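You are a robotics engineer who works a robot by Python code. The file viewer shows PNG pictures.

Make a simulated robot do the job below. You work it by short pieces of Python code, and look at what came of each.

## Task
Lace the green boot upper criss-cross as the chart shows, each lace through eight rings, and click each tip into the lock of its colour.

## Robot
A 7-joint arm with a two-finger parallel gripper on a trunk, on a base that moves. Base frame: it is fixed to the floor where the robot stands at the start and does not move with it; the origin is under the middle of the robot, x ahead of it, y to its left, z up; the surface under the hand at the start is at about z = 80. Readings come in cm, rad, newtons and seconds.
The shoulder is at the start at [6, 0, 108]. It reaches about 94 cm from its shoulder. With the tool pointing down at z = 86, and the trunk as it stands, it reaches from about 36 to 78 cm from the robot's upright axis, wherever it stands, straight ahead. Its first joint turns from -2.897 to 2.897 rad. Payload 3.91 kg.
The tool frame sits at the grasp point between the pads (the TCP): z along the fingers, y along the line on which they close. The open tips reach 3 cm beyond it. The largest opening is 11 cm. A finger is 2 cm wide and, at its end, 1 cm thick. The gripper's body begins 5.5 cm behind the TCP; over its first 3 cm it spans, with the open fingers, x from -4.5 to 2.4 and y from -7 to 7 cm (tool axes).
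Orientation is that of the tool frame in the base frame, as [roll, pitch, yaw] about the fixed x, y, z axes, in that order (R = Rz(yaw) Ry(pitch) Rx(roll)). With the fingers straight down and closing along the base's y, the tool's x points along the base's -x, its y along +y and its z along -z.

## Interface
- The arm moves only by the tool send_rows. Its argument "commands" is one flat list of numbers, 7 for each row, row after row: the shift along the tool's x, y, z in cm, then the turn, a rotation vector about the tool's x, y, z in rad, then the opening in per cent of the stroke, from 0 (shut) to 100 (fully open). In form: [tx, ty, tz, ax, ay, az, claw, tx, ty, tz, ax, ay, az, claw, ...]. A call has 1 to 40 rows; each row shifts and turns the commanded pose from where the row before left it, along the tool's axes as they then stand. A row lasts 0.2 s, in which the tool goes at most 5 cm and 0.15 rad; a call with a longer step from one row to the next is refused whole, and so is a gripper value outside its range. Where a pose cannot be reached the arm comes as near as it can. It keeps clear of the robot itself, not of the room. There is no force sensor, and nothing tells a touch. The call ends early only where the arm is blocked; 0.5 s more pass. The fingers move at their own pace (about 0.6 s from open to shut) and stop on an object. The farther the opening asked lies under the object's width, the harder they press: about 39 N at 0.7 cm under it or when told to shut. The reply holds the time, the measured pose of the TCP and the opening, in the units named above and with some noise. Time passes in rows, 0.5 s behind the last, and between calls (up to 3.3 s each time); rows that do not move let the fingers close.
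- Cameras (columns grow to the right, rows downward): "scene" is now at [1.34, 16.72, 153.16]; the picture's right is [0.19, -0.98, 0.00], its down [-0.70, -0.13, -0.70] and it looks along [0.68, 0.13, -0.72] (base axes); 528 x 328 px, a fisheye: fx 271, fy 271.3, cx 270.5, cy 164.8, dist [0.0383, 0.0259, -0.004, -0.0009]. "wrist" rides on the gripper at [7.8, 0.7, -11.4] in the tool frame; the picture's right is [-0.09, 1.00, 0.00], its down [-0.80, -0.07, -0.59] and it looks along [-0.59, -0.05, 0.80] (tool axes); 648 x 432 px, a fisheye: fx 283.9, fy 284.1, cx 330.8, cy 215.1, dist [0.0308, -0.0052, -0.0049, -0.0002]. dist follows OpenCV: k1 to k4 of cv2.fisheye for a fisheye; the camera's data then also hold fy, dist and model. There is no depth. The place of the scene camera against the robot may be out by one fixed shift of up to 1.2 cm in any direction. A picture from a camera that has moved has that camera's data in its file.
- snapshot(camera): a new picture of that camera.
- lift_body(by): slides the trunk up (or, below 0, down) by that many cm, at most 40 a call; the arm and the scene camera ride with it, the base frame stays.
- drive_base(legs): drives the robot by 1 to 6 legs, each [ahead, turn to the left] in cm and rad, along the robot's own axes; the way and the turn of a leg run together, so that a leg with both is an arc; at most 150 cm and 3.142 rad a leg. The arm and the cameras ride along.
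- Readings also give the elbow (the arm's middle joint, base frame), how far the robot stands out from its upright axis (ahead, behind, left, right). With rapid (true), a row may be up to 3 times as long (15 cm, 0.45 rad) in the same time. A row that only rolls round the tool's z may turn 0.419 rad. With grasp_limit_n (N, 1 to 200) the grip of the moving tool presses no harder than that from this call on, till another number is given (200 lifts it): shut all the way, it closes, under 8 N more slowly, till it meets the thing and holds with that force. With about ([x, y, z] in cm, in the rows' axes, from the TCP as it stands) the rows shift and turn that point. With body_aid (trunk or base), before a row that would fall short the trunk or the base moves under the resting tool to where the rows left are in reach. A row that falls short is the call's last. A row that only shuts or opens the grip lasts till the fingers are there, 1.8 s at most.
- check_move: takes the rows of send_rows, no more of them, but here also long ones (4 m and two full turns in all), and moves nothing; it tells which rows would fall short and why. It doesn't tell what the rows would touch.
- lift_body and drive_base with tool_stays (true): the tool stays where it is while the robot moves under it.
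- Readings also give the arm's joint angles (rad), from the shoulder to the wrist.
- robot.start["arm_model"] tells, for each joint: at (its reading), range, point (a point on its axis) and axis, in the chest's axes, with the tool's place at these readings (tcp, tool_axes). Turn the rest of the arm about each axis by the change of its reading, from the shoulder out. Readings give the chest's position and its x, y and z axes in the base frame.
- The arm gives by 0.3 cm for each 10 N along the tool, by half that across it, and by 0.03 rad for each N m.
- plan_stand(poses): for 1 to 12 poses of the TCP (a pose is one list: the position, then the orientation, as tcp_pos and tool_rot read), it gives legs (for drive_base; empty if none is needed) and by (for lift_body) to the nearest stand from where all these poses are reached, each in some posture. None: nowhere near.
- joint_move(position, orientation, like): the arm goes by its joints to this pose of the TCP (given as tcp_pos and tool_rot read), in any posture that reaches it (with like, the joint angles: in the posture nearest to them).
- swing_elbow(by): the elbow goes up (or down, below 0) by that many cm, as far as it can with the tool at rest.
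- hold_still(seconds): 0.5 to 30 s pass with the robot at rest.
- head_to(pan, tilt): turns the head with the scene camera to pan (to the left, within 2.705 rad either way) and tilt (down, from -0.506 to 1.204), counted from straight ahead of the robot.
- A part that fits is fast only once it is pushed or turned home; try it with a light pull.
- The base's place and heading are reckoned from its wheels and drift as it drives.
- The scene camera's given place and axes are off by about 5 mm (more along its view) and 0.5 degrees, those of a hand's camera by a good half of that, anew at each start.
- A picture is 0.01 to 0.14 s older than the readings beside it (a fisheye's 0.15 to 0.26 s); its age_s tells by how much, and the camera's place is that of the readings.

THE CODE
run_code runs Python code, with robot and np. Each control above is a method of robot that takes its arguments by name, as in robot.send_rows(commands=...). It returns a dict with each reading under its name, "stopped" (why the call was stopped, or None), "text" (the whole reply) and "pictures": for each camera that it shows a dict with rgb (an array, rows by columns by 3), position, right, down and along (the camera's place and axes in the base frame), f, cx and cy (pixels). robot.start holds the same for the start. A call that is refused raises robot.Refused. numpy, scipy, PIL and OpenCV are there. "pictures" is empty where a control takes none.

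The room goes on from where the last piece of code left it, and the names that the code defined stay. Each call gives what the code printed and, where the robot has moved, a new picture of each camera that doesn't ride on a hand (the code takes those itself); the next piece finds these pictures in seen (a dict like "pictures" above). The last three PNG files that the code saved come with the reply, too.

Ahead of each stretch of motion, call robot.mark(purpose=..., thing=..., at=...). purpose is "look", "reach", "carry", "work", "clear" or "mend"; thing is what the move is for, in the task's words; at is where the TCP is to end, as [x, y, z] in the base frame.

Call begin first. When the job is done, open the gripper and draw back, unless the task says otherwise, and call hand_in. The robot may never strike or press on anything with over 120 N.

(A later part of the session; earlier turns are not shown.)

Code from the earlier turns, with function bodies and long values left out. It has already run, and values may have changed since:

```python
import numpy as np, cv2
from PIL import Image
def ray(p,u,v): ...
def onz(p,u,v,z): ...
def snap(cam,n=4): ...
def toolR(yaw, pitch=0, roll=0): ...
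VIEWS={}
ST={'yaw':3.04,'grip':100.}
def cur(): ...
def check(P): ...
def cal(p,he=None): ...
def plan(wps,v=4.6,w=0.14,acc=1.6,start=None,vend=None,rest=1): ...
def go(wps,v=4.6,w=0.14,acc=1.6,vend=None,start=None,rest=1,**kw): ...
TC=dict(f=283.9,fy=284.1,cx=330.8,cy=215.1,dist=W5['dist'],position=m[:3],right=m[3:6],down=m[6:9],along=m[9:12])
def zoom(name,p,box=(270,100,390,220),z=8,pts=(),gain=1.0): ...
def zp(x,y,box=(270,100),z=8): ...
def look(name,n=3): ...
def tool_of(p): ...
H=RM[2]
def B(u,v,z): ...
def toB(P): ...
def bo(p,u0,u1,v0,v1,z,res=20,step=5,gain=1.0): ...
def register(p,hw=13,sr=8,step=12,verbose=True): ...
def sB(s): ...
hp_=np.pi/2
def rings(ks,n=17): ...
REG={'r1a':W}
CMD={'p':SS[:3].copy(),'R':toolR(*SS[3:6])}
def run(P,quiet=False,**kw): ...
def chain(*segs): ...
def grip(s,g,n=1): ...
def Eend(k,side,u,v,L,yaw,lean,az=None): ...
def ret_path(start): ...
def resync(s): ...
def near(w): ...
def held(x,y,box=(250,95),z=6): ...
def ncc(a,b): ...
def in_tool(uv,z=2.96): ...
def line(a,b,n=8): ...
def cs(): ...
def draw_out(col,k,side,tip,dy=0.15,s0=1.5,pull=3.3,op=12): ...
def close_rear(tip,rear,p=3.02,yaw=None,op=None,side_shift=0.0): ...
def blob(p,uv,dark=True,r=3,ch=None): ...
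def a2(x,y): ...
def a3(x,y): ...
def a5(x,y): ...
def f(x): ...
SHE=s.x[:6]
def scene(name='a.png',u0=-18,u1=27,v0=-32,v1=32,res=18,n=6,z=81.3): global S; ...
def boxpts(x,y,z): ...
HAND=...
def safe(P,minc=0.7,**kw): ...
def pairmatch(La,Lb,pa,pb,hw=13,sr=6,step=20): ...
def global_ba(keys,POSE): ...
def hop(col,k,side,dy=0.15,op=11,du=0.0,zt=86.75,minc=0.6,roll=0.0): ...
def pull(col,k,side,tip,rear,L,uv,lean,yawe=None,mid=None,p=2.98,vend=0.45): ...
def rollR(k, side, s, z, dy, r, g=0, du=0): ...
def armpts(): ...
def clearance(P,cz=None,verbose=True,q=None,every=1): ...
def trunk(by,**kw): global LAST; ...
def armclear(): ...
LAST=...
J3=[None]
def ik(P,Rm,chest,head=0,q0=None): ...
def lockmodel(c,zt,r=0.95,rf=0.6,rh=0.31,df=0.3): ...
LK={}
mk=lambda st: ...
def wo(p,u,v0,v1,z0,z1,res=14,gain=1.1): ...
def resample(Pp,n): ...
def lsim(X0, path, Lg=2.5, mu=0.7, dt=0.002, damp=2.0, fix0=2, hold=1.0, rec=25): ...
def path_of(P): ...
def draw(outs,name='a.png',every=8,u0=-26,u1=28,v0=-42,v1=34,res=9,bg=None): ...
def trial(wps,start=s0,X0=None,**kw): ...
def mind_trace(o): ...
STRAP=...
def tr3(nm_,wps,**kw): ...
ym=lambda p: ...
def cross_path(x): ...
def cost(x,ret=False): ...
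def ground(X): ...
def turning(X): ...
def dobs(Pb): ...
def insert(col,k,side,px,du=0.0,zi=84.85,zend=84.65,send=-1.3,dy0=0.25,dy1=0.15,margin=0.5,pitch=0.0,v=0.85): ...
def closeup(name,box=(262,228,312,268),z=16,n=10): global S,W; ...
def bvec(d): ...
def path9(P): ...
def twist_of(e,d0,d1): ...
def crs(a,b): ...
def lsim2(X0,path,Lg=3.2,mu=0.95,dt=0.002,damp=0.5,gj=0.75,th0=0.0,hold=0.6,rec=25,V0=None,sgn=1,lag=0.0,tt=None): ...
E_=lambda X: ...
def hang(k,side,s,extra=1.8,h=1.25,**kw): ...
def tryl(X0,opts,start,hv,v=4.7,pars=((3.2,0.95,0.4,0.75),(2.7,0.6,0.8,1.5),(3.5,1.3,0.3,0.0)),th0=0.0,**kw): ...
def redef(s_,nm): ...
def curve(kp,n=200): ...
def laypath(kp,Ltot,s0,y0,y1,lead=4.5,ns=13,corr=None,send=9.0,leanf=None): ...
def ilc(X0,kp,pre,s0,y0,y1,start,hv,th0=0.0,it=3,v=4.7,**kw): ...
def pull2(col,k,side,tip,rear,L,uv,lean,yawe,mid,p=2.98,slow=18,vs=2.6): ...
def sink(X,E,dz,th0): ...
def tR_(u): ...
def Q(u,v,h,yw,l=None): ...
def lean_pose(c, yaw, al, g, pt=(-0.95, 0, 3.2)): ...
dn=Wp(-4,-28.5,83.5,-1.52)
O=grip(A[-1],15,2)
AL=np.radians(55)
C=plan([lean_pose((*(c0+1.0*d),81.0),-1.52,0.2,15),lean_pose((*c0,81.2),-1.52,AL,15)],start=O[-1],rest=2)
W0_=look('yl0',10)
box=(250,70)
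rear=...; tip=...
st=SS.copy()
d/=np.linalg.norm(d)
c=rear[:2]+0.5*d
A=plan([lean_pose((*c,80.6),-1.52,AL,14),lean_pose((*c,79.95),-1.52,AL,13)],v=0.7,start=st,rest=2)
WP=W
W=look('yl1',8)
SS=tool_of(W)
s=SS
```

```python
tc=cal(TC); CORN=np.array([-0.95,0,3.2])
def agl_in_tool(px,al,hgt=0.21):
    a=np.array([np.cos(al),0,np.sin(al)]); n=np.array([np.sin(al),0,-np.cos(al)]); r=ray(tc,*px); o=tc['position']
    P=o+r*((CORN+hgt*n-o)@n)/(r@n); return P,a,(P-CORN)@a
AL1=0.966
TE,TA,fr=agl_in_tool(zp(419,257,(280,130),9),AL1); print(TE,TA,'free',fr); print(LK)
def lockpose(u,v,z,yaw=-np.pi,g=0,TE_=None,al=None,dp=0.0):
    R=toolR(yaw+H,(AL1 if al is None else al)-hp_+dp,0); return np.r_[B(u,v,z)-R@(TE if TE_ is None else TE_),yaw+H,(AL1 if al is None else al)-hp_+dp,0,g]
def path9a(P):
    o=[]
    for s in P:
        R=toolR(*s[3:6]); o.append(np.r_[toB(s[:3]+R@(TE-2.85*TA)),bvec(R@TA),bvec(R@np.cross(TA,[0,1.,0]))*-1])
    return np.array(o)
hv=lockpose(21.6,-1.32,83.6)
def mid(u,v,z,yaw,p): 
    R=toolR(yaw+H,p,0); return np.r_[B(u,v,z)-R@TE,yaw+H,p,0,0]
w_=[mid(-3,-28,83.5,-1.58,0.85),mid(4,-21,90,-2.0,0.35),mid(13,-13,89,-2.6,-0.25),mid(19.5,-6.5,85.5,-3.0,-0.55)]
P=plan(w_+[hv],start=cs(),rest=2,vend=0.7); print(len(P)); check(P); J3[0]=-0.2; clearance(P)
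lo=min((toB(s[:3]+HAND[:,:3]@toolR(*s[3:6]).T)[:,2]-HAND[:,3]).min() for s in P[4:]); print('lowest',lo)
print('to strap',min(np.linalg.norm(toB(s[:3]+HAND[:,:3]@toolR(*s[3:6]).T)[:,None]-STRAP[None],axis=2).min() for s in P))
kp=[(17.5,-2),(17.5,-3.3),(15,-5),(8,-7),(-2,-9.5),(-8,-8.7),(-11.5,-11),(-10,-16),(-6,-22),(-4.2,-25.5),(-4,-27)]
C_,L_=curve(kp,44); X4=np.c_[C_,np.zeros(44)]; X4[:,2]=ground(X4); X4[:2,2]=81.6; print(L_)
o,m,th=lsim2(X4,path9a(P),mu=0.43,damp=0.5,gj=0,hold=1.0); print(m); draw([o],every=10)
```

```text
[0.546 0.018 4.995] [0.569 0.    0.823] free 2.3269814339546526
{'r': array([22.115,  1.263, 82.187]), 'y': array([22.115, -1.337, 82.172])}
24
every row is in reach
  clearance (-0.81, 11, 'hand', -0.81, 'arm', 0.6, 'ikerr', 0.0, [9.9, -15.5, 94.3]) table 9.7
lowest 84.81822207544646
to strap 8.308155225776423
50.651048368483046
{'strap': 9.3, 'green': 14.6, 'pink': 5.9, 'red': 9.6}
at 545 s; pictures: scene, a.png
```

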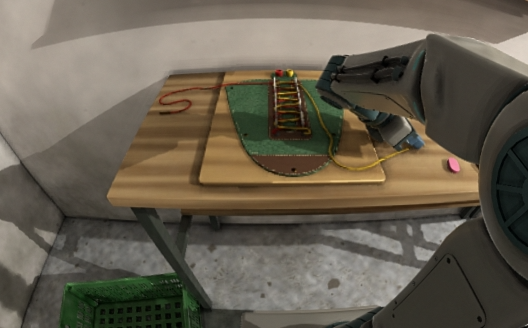

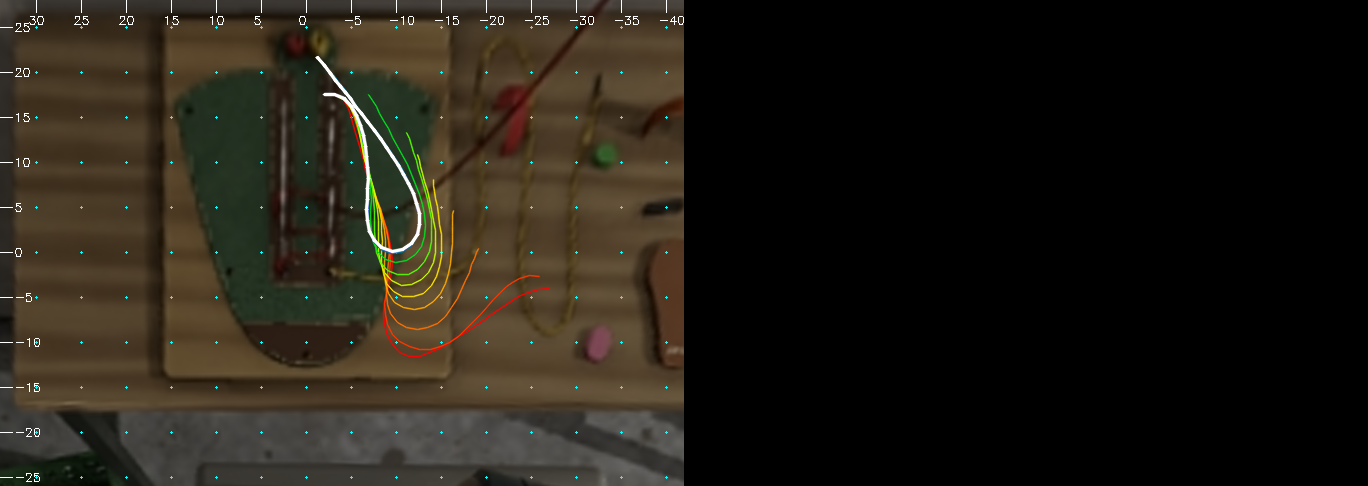

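```python
hv=lockpose(22.0,-1.33,83.4)
w_=[mid(-3.8,-28.3,83.0,-1.56,0.88),mid(-1,-24,87,-2.0,0.3),mid(6,-19,86.5,-2.6,-0.3),mid(16,-13,85.3,-3.0,-0.57),mid(21.2,-6.5,84.2,-np.pi,AL1-hp_)]
P=plan(w_+[hv],start=cs(),rest=2,vend=0.6); print(len(P)); J3[0]=-0.2
lo=[(toB(s[:3]+HAND[:,:3]@toolR(*s[3:6]).T)[:,2]-HAND[:,3]).min().round(1) for s in P]; print('lowest',lo)
print('body lowest',[(toB(s[:3]+HAND[HAND[:,2]<-5,:3]@toolR(*s[3:6]).T)[:,2]-HAND[HAND[:,2]<-5,3]).min().round(1) for s in P])
print('to strap',min(np.linalg.norm(toB(s[:3]+HAND[:,:3]@toolR(*s[3:6]).T)[:,None]-STRAP[None],axis=2).min() for s in P))
o,m,th=lsim2(X4,path9a(P),mu=0.43,damp=0.5,gj=0,hold=1.0); print(m)
robot.mark(purpose='carry',thing='yellow lace tip to the yellow lock',at=list(hv[:3]))
if m['strap']>3 and safe(P,1.5):
    W0_=look('yl2',8); W=register(W0_); SS=tool_of(W); print(sB(SS),sB(cs()),LAST['width'])
    R=toolR(*SS[3:6]); print('tip end',toB(SS[:3]+R@TE))
    zoom('c.png',W,(270,95,390,215),8,[SS[:3]+R@TE,B(22.115,-1.337,82.5),B(22.115,1.263,82.5)],1.2)
    Image.fromarray(cv2.resize(np.clip(W['rgb'],0,255).astype(np.uint8),None,fx=2,fy=2,interpolation=cv2.INTER_CUBIC)).save('b.png')
```

```text
27
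lowest [np.float64(79.9), np.float64(80.8), np.float64(82.9), np.float64(84.6), np.float64(86.0), np.float64(87.1), np.float64(87.8), np.float64(88.2), np.float64(88.3), np.float64(88.3), np.float64(88.3), np.float64(88.3), np.float64(88.2), np.float64(88.1), np.float64(88.0), np.float64(87.8), np.float64(87.3), np.float64(86.7), np.float64(86.2), np.float64(85.8), np.float64(85.4), np.float64(85.1), np.float64(84.8), np.float64(84.7), np.float64(84.6), np.float64(84.6), np.float64(84.6)]
body lowest [np.float64(82.0), np.float64(83.1), np.float64(85.8), np.float64(88.3), np.float64(90.7), np.float64(92.6), np.float64(94.1), np.float64(95.2), np.float64(95.9), np.float64(96.4), np.float64(96.9), np.float64(96.9), np.float64(96.5), np.float64(96.1), np.float64(95.7), np.float64(95.0), np.float64(94.1), np.float64(93.1), np.float64(92.2), np.float64(91.6), np.float64(91.1), np.float64(90.8), np.float64(90.6), np.float64(90.4), np.float64(90.4), np.float64(90.4), np.float64(90.4)]
to strap 5.042373341962003
{'strap': 6.8, 'green': 14.8, 'pink': 5.9, 'red': 9.6}
every row is in reach
  clearance (4.5, 21, 'hand', 4.5, 'arm', 4.5, 'ikerr', 0.0, [19.3, -4.3, 88.3]) table 11.0
t 549.9 tcp [69.67, 19.71, 87.75] rot [-3.137, 0.604, 3.052] w 0.39 q [-0.546, 0.265, -0.401, 1.457, 0.002, 0.845, 0.173] chest z 69.71 stop None
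   rows 26 err [-0.07  0.17 -0.07] [2 1 5]
  reg n 72 shift [-0.3   0.12 -0.13] rot [ 0.3 -1.1  0.3] px 0.1
[19.27  -1.077 87.634 -3.141 -0.603  0.004  0.   ] [19.609 -1.348 87.819 -3.142 -0.605  0.     0.   ] 0.39
tip end [21.651 -1.076 83.21 ]
at 550 s; pictures: scene, c.png, b.png
```

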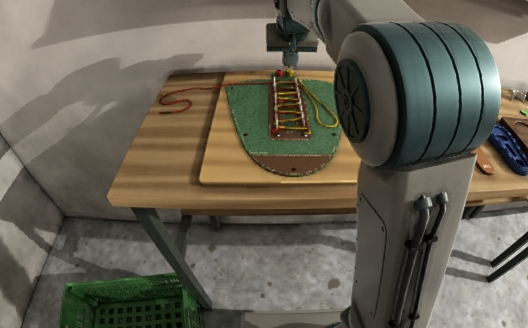

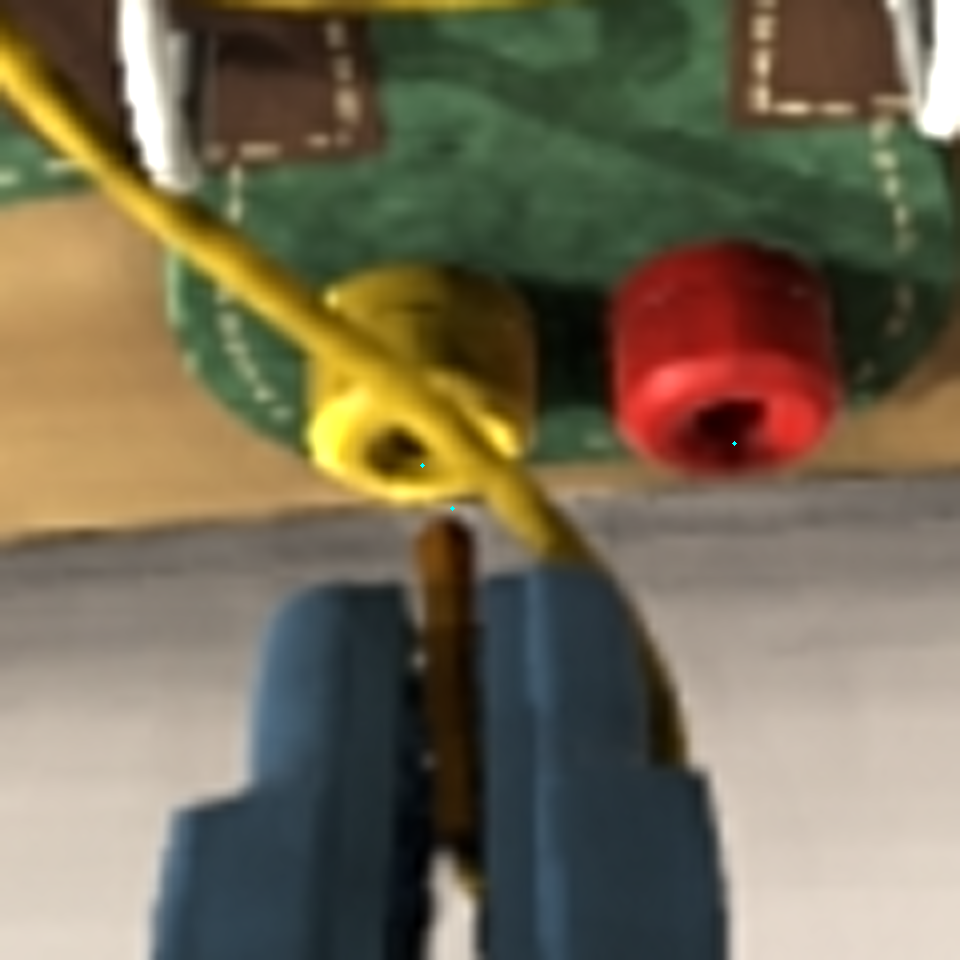

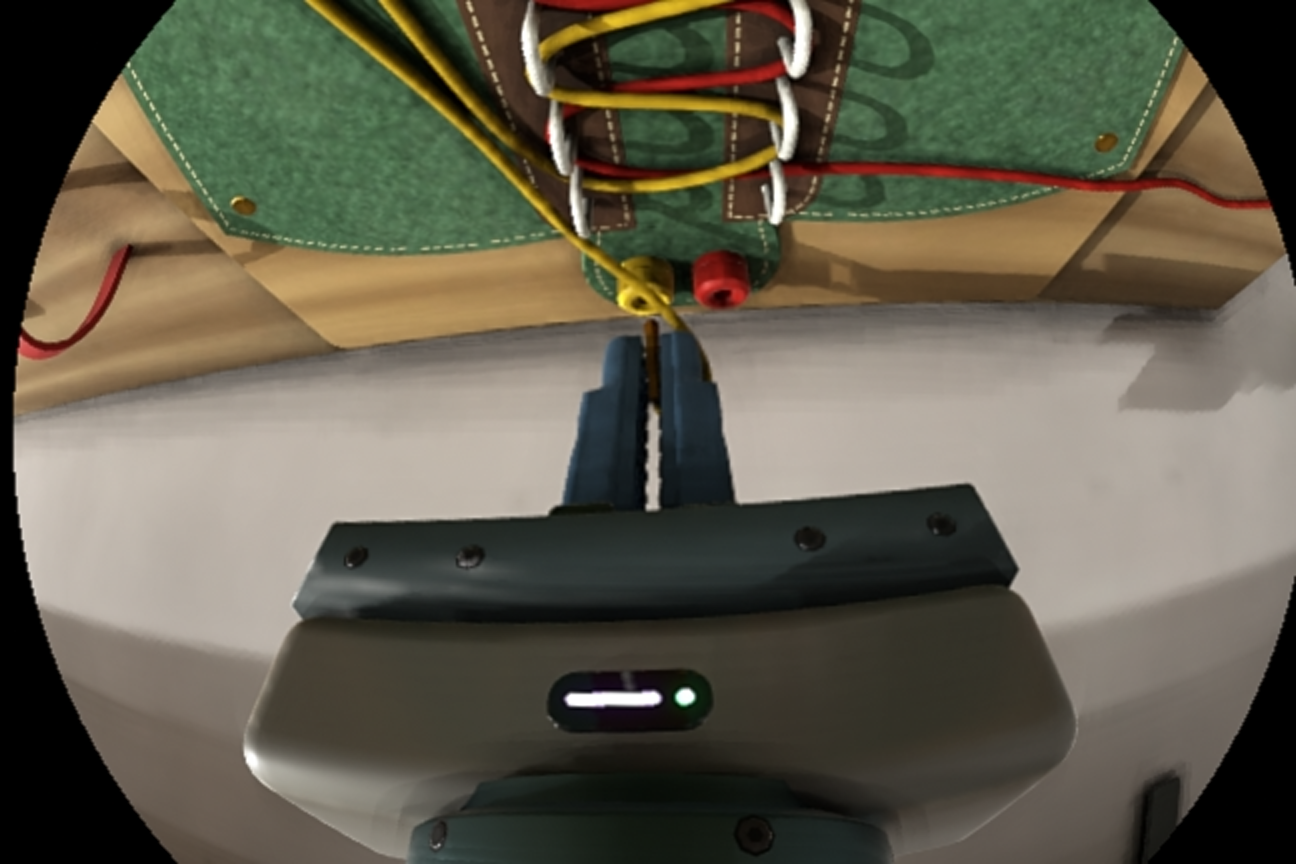

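```python
def circ(c,r,z,n=28): return [B(c[0]+r*np.cos(a),c[1]+r*np.sin(a),z) for a in np.linspace(0,2*np.pi,n,endpoint=False)]
pts=list(rings([6,7,8]))
for k_ in 'ry': pts+=circ(LK[k_],0.9,81.15)+circ(LK[k_],0.9,82.2)+circ(LK[k_],0.3,82.2,10)
zoom('a.png',W,(250,20,420,180),7,pts,1.2)
S=cal(snap('scene',12),SHE); zoom('b.png',S,(265,45,335,110),14,(),1.4);
```

```text
at 550 s; pictures: a.png, b.png
```

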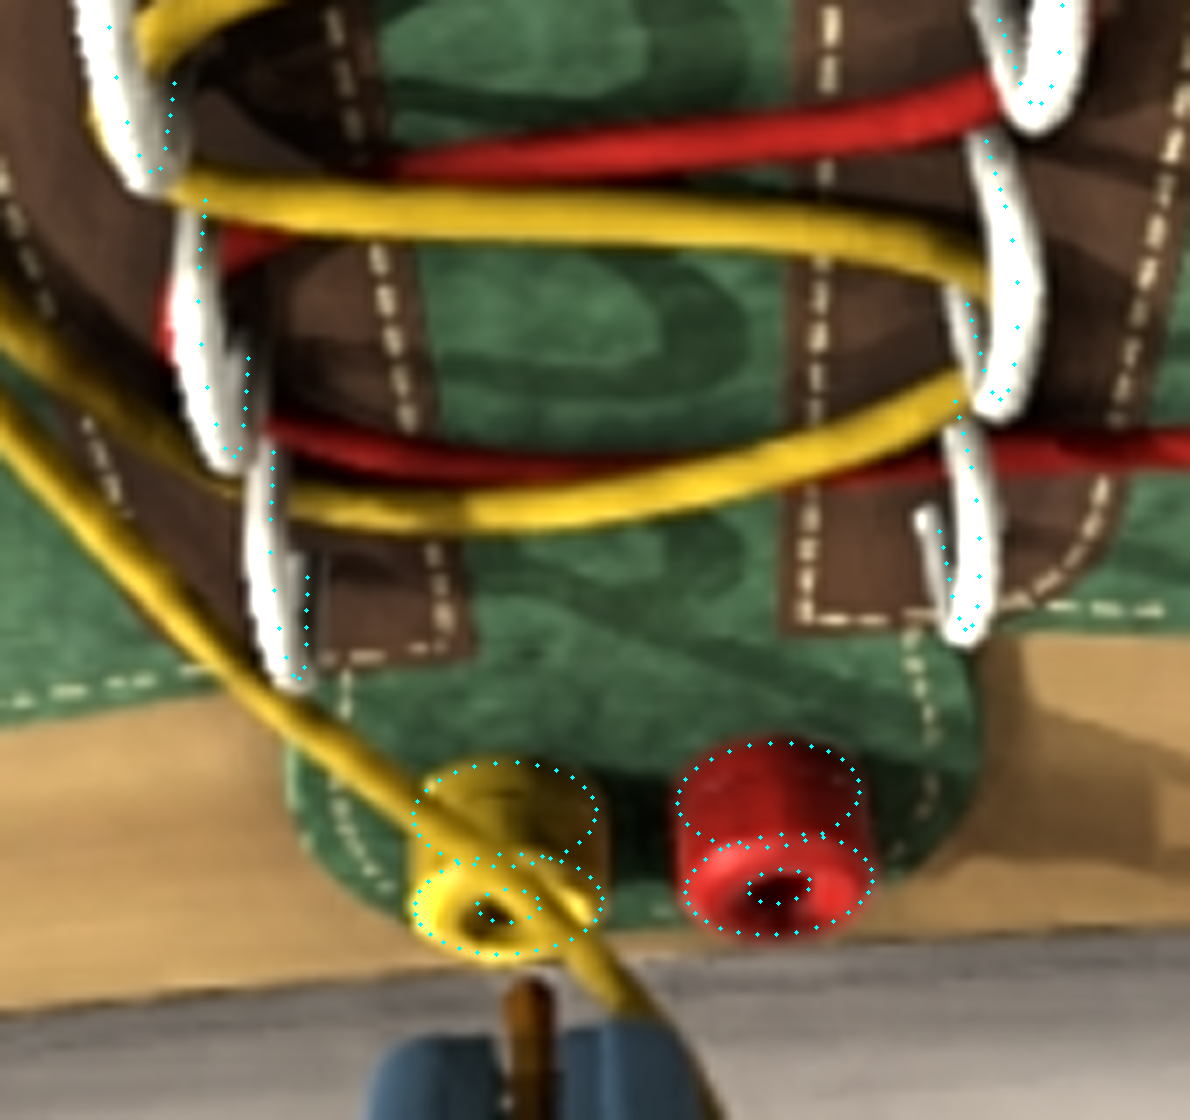

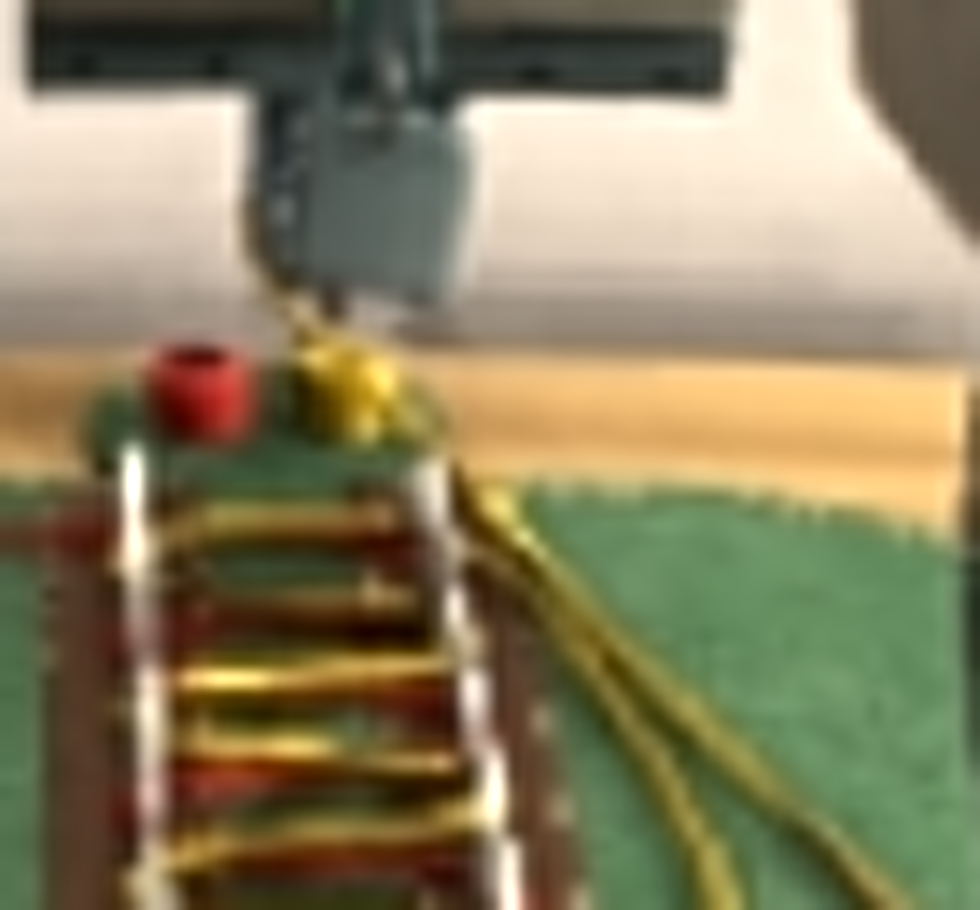

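```python
TE=TE-0.03*TA
def lsee(name,k_='y'):
    global W,SS
    W=register(look(name,6)); REG[name]=W; SS=tool_of(W); R=toolR(*SS[3:6]); e=toB(SS[:3]+R@TE)
    print('tool',sB(SS),'w',LAST['width'],'tip end',e.round(2),'cmd',toB(CMD['p']+CMD['R']@TE).round(2),'read',toB(cur()[:3]+toolR(*cur()[3:6])@TE).round(2))
    zoom('c.png',W,(290,125,380,215),11,[SS[:3]+R@TE,SS[:3]+R@(TE-2.85*TA)]+circ(LK[k_],0.95,82.2,20)+circ(LK[k_],0.3,82.2,8),1.3); return e
resync(SS)
robot.mark(purpose='work',thing='push the yellow lace tip into the yellow lock',at=list(lockpose(22.115,-1.34,81.1)[:3]))
go([lockpose(22.05,-1.32,82.95),lockpose(22.115,-1.35,82.4)],v=0.6,start=SS,rest=2); lsee('yl3')
```

```text
t 551.1 tcp [70.12, 19.44, 86.85] rot [-3.139, 0.604, 3.052] w 0.38 q [-0.536, 0.274, -0.4, 1.471, 0.014, 0.82, 0.161] chest z 69.72 stop None
   rows 5 err [ 0.27 -0.07  0.06] [2 1 3]
  reg n 72 shift [-0.35  0.1  -0.05] rot [ 0.3 -0.1 -1.6] px 0.1
tool [19.65  -1.329 86.706 -3.142 -0.603  0.002  0.   ] w 0.38 tip end [22.04 -1.32 82.31] cmd [22.11 -1.35 82.4 ] read [22.38 -1.4  82.46]
at 551 s; pictures: scene, c.png
```

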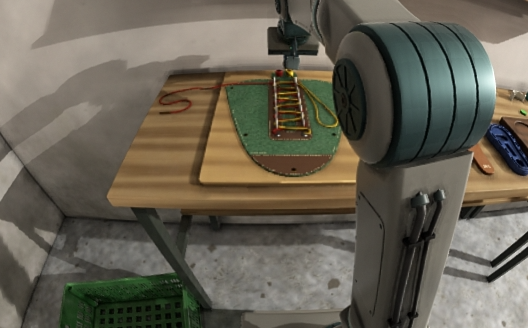

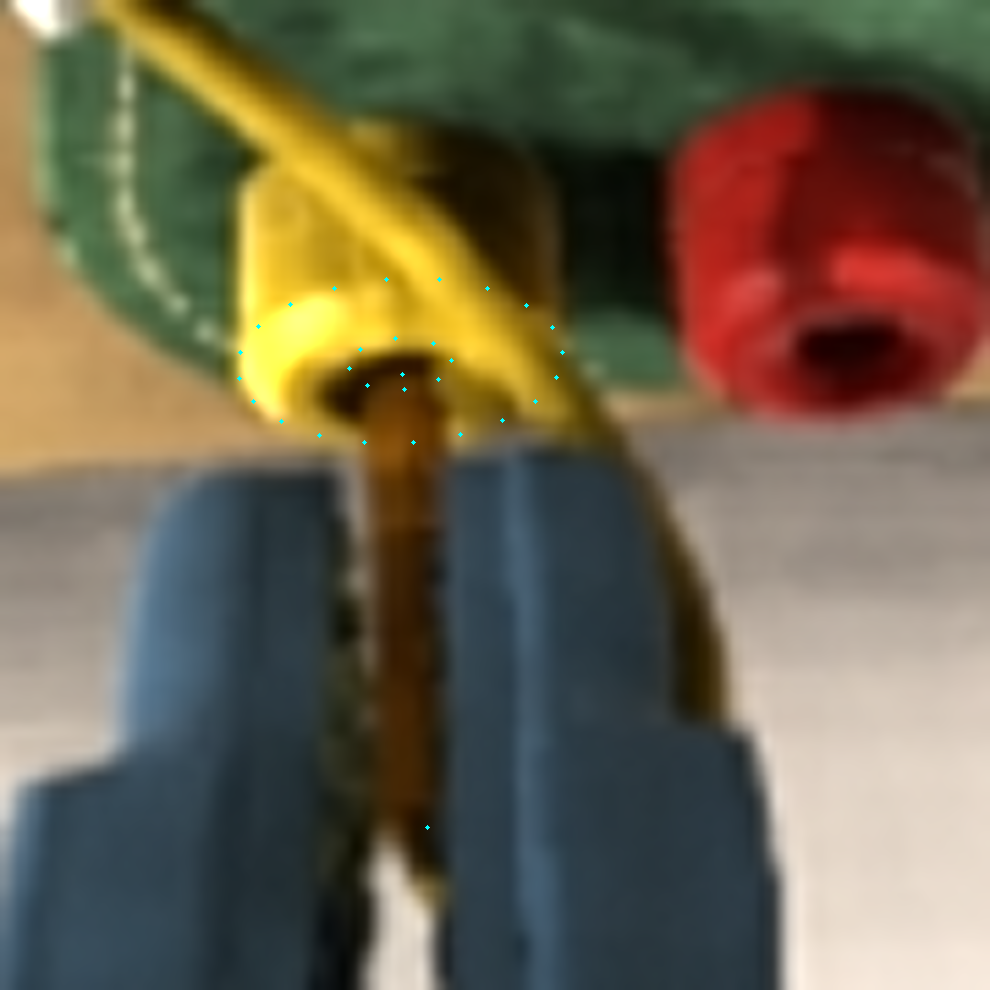

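```python
resync(SS)
go([lockpose(22.10,-1.335,81.8),lockpose(22.11,-1.34,81.05)],v=0.4,start=SS,rest=2); lsee('yl4')
```

```text
t 552.4 tcp [70.0, 19.37, 86.04] rot [3.136, 0.615, 3.05] w 0.38 q [-0.531, 0.271, -0.394, 1.503, 0.019, 0.778, 0.155] chest z 69.72 stop None
   rows 6 err [ 0.15 -0.15  0.6 ] [  0 -10  -6]
  reg n 74 shift [-0.44  0.13 -0.1 ] rot [ 0.4 -0.5 -0.6] px 0.09
tool [19.631 -1.367 85.812 -3.141 -0.613 -0.006  0.   ] w 0.38 tip end [22.06 -1.32 81.44] cmd [22.11 -1.34 81.05] read [22.32 -1.44 81.68]
at 552 s; pictures: scene, c.png
```

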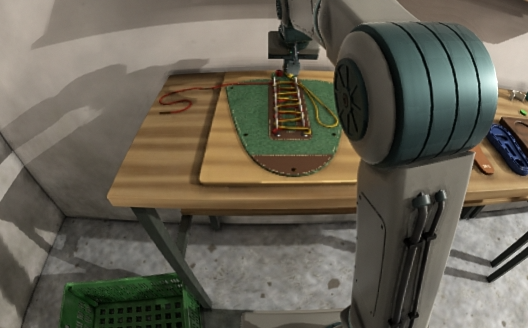

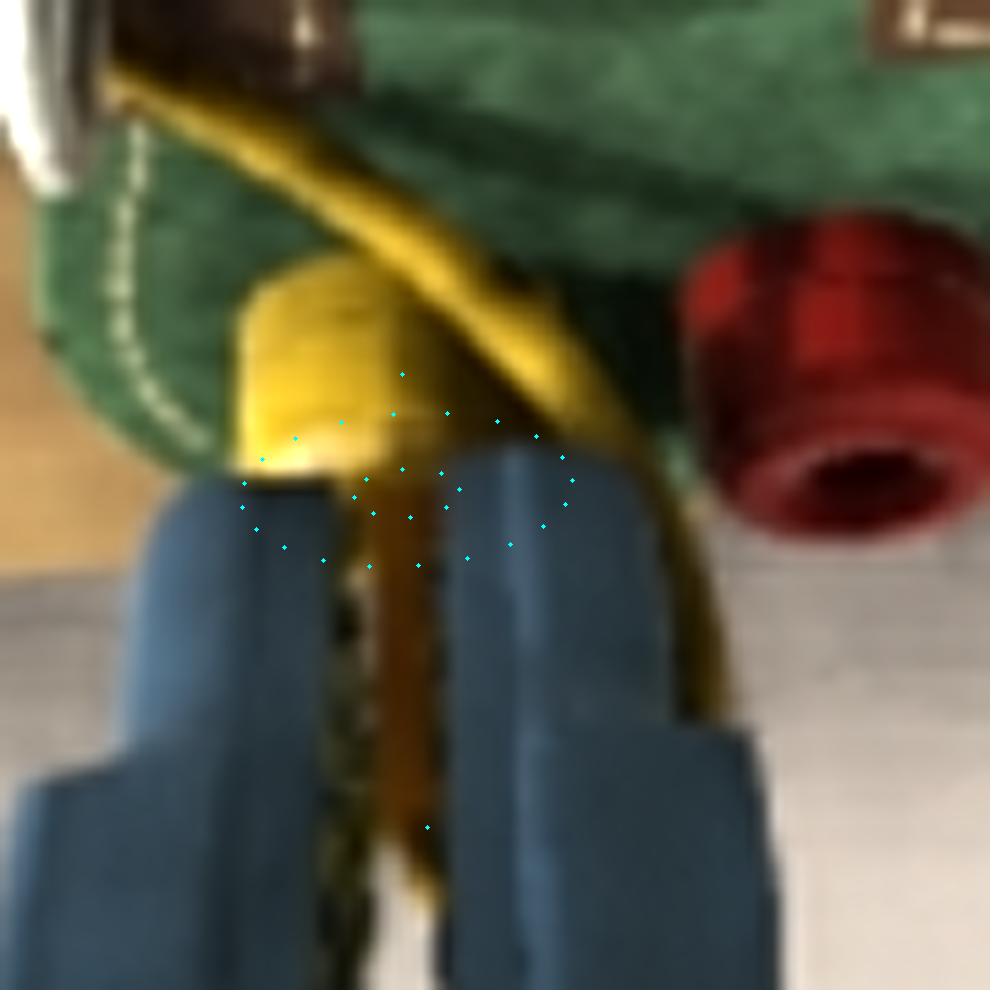

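```python
go([lockpose(22.11,-1.34,80.68)],v=0.3,start=cs(),rest=2); lsee('yl5')
Image.fromarray(cv2.resize(np.clip(W['rgb'],0,255).astype(np.uint8),None,fx=2,fy=2,interpolation=cv2.INTER_CUBIC)).save('b.png')
```

```text
t 553.3 tcp [69.97, 19.37, 85.99] rot [3.135, 0.62, 3.05] w 0.38 q [-0.532, 0.269, -0.394, 1.511, 0.017, 0.768, 0.157] chest z 69.72 stop None
   rows 4 err [ 0.12 -0.15  0.92] [  0 -15  -7]
  reg n 74 shift [-0.26  0.18 -0.  ] rot [ 0.3 -1.4  1.4] px 0.1
tool [19.605 -1.369 85.771 -3.142 -0.62  -0.007  0.   ] w 0.38 tip end [22.06 -1.32 81.42] cmd [22.11 -1.34 80.68] read [22.31 -1.44 81.64]
at 553 s; pictures: scene, c.png, b.png
```

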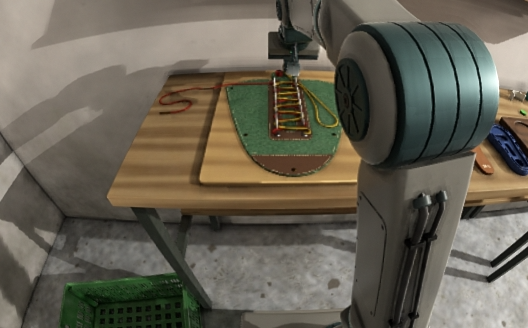

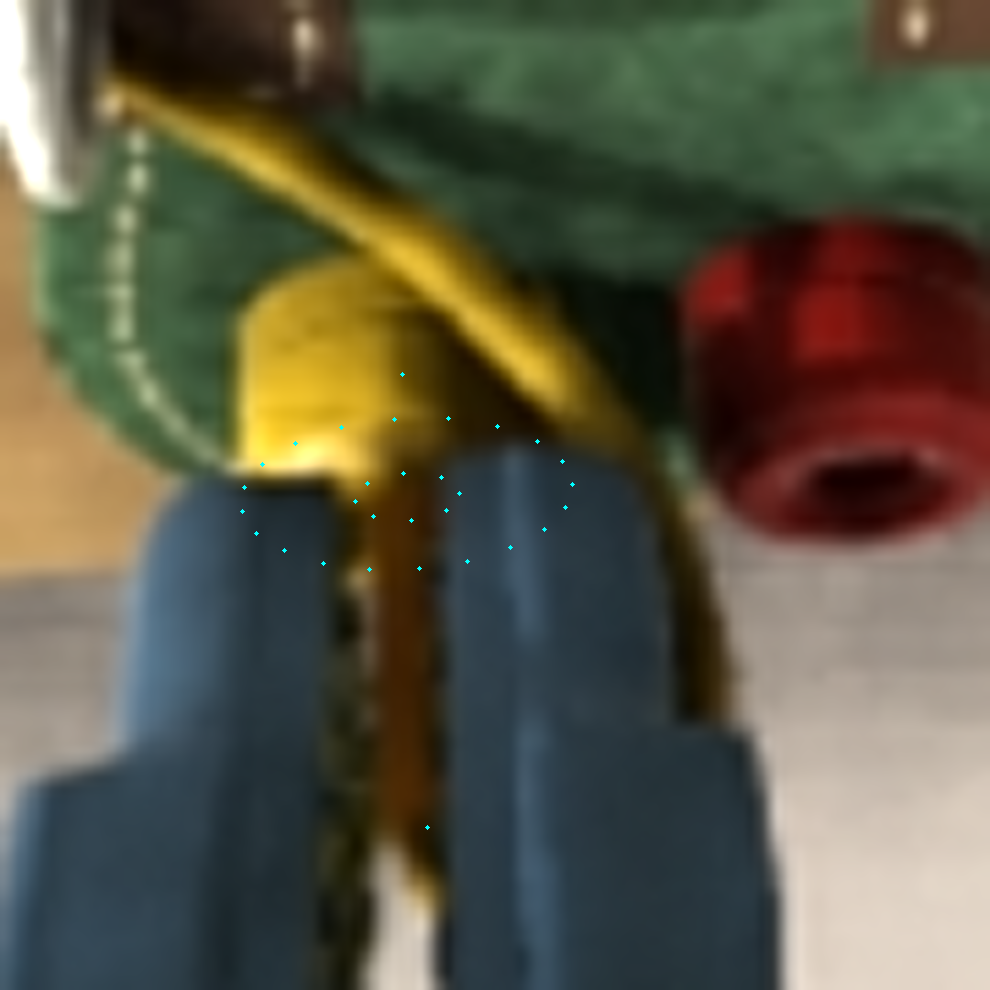

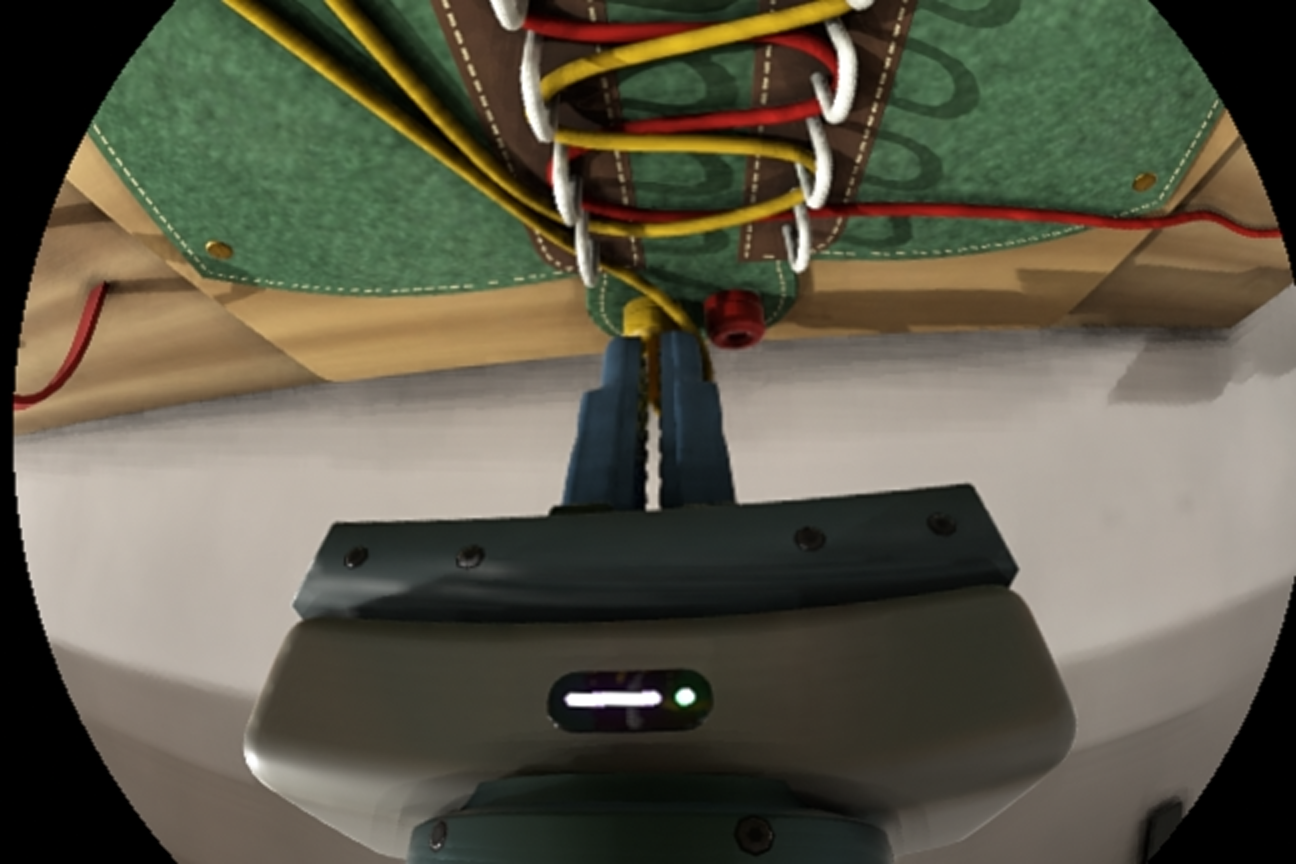

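```python
robot.mark(purpose='work',thing='light pull on the yellow tip to check the lock',at=list(lockpose(22.09,-1.33,81.85)[:3]))
run(plan([lockpose(22.08,-1.33,81.35)],v=0.5,start=cs(),rest=1))
run(plan([lockpose(22.08,-1.33,81.85)],v=0.2,start=cs(),rest=2),grasp_limit_n=3); lsee('yl6')
a=zoom(None,REG['yl5'],(300,135,360,225),9,(),1.5); b=zoom(None,W,(300,135,360,225),9,(),1.5); Image.fromarray(np.hstack([a,b])).save('b.png')
```

```text
t 554.0 tcp [70.03, 19.39, 86.03] rot [3.137, 0.607, 3.051] w 0.38 q [-0.532, 0.274, -0.394, 1.496, 0.016, 0.791, 0.159] chest z 69.7 stop None
   rows 3 err [ 0.21 -0.14  0.29] [ 1 -2 -5]
t 555.1 tcp [70.14, 19.27, 86.41] rot [3.136, 0.607, 3.052] w 0.5 q [-0.525, 0.274, -0.391, 1.484, 0.023, 0.801, 0.15] chest z 69.72 stop None
   rows 5 err [ 0.32 -0.26  0.17] [ 2 -2 -6]
register: only 0 matches
tool [20.247 -1.513 86.266 -3.139 -0.607 -0.007  0.   ] w 0.5 tip end [22.65 -1.45 81.88] cmd [22.08 -1.33 81.85] read [22.43 -1.53 82.03]
at 555 s; pictures: scene, c.png, b.png
```

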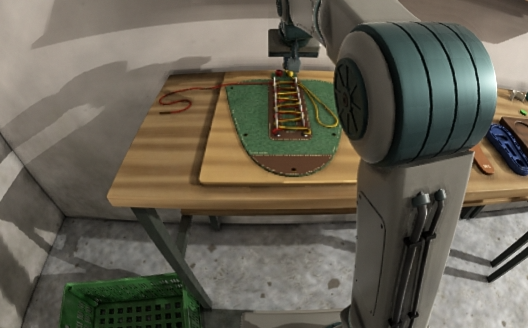

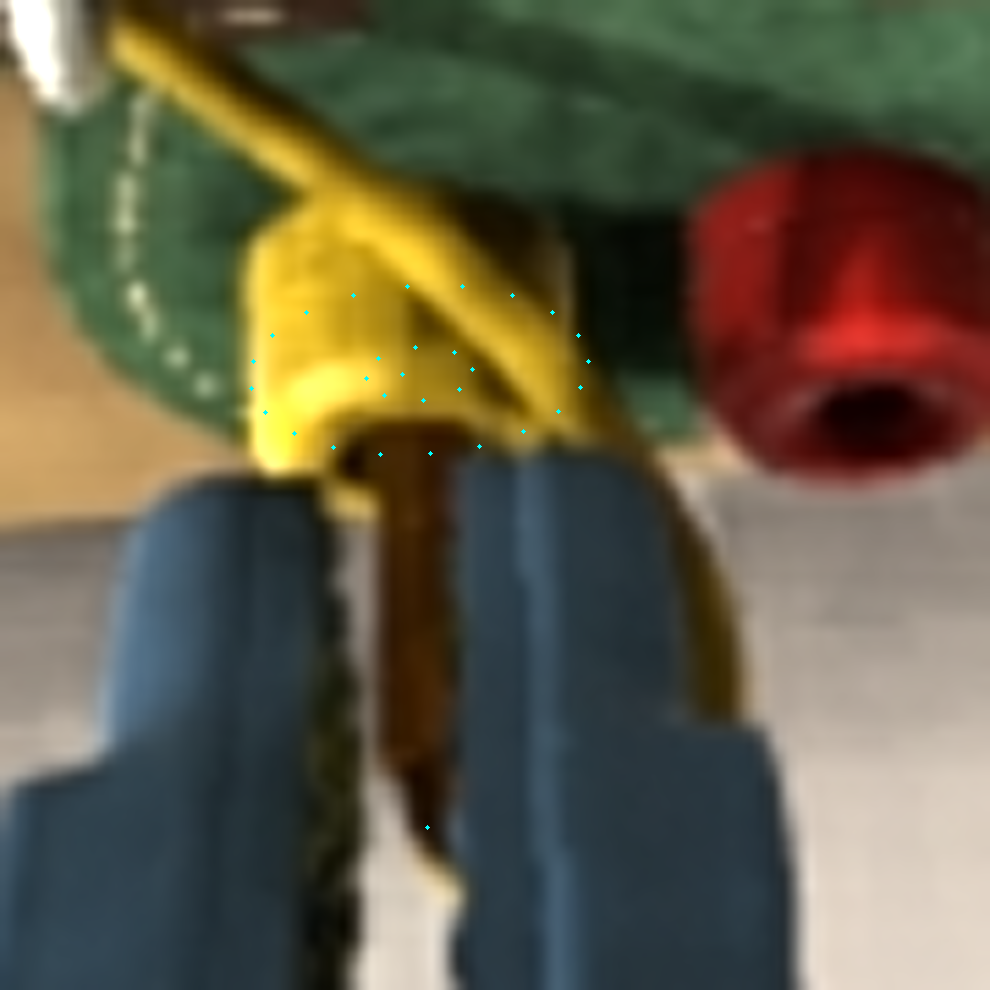

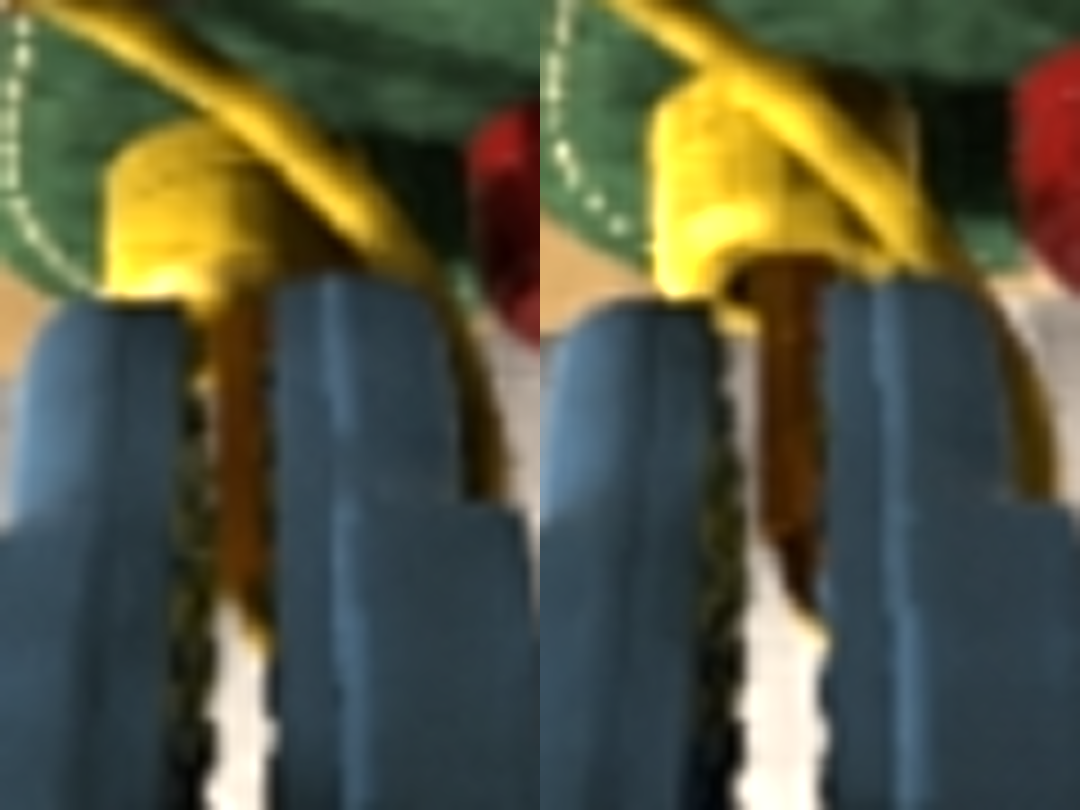

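```python
print(ST if len(str(ST))<1500 else list(ST.keys()))
print(cs())
print(TE,TA,AL,AL1)
```

```text
{'yaw': np.float64(-3.233592653589793), 'grip': np.float64(0.0)}
[69.822 19.529 86.239 -3.234 -0.605  0.     0.   ]
[0.529 0.018 4.97 ] [0.569 0.    0.823] 0.9599310885968813 0.966
at 555 s; pictures: none, as the robot has not moved
```

```python
e=lsee('y_chk','y')
Wv=W
zoom('d.png',W,(200,60,480,300),3,[],1.3)
try:
    closeup('e.png',(150,60,420,260),4)
except Exception as ex: print(ex)
```

```text
register: only 0 matches
tool [20.247 -1.513 86.266 -3.139 -0.607 -0.007  0.   ] w 0.5 tip end [22.65 -1.45 81.88] cmd [22.08 -1.33 81.85] read [22.43 -1.53 82.03]
at 555 s; pictures: d.png, a.png, b.png
```

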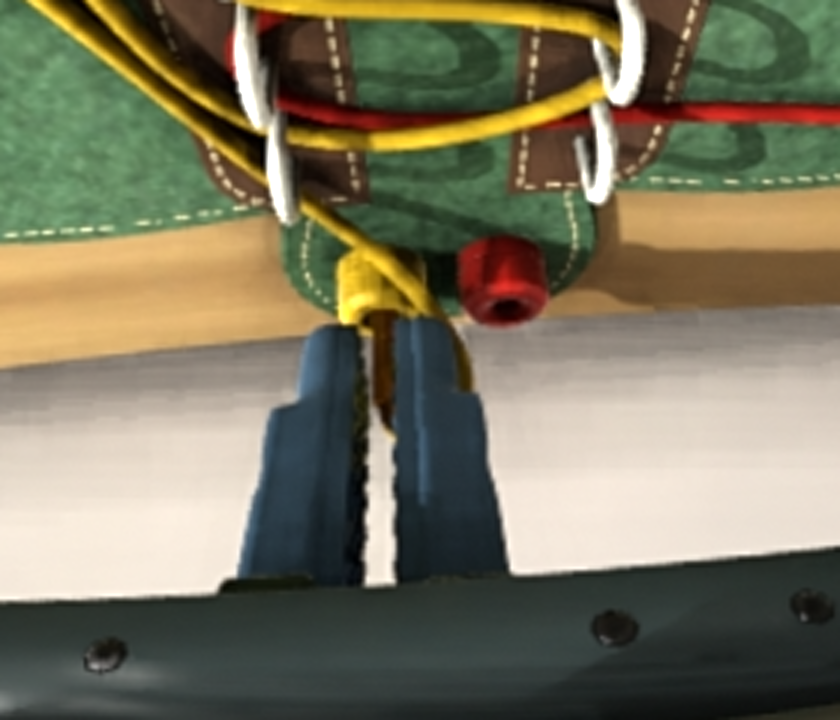

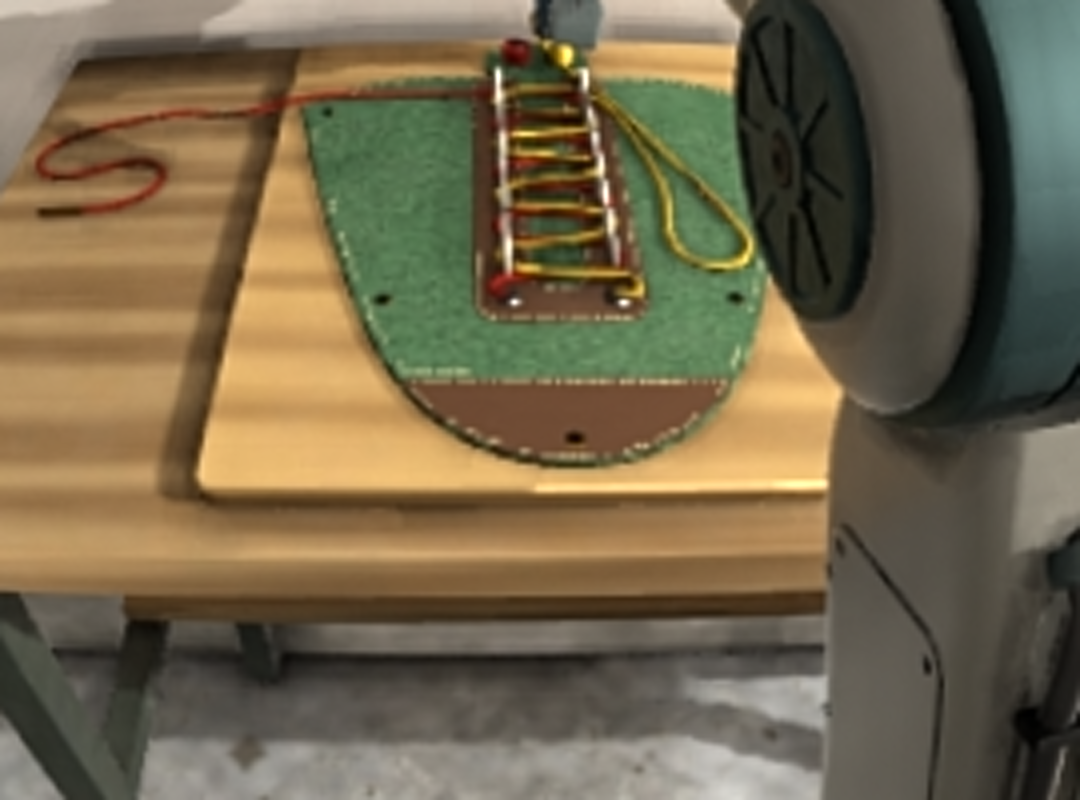

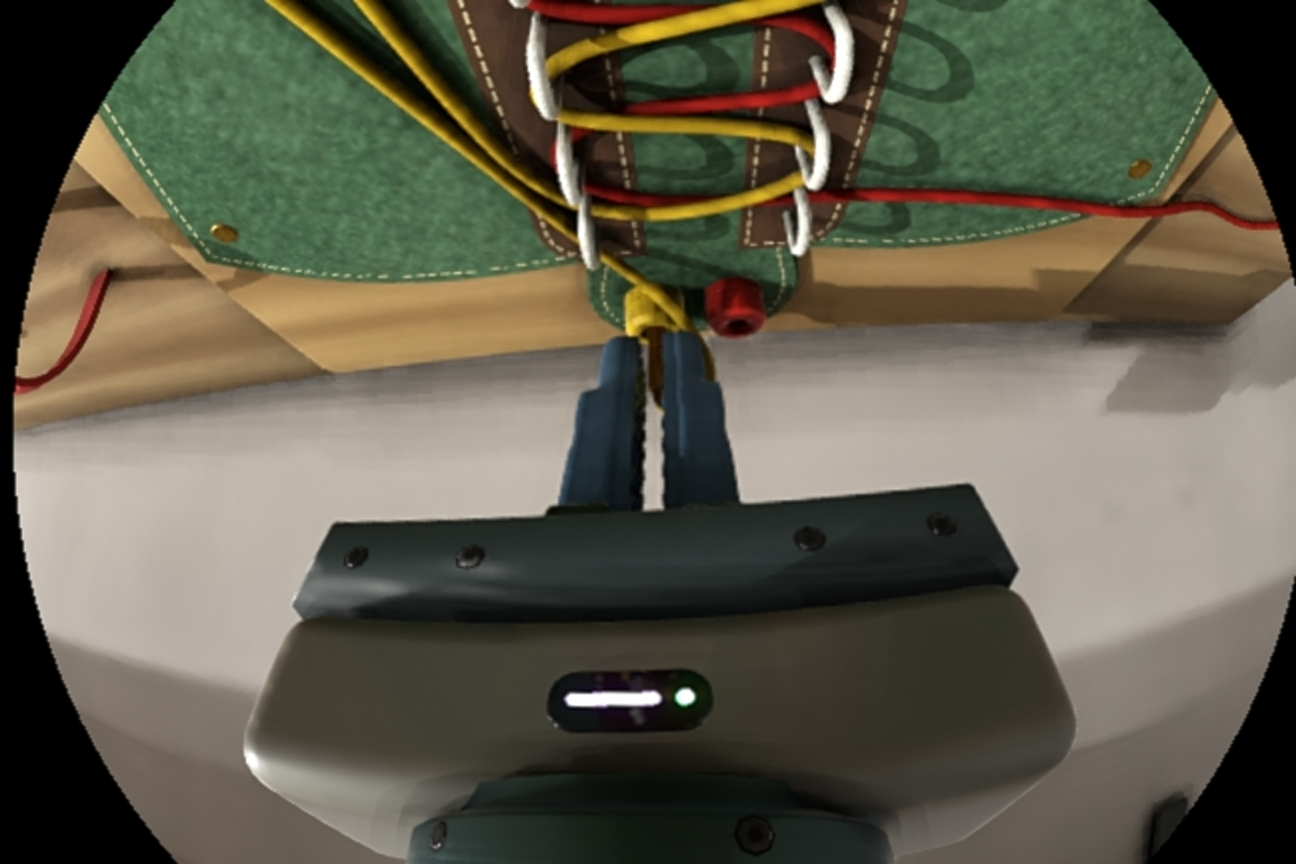

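```python
s=cs(); robot.mark(purpose='work',thing='yellow lace tip in the yellow lock (light pull)',at=[float(x) for x in s[:3]+[0,0,0.2]])
W0=look('y_p0',8); r0=cur()
s1=s.copy(); s1[2]+=0.2
P=np.vstack([s,s,s,s,s,(s+s1)/2,s1,s1])
run(P,grasp_limit_n=6)
W1=look('y_p1',8); print(LAST['width'], (cur()-r0).round(3))
a=zoom(None,W0,(300,130,390,215),8,[],1.4); b=zoom(None,W1,(300,130,390,215),8,[],1.4)
Image.fromarray(np.hstack([a,b])).save('c.png')
```

```text
t 557.2 tcp [70.2, 19.2, 86.65] rot [3.134, 0.613, 3.043] w 0.29 q [-0.531, 0.272, -0.396, 1.48, 0.016, 0.805, 0.162] chest z 69.72 stop None
   rows 7 err [ 0.38 -0.33  0.21] [-7 -8 -8]
0.29 [ 0.06  -0.07   0.24  -0.009 -0.006 -0.002  0.   ]
at 557 s; pictures: scene, c.png
```

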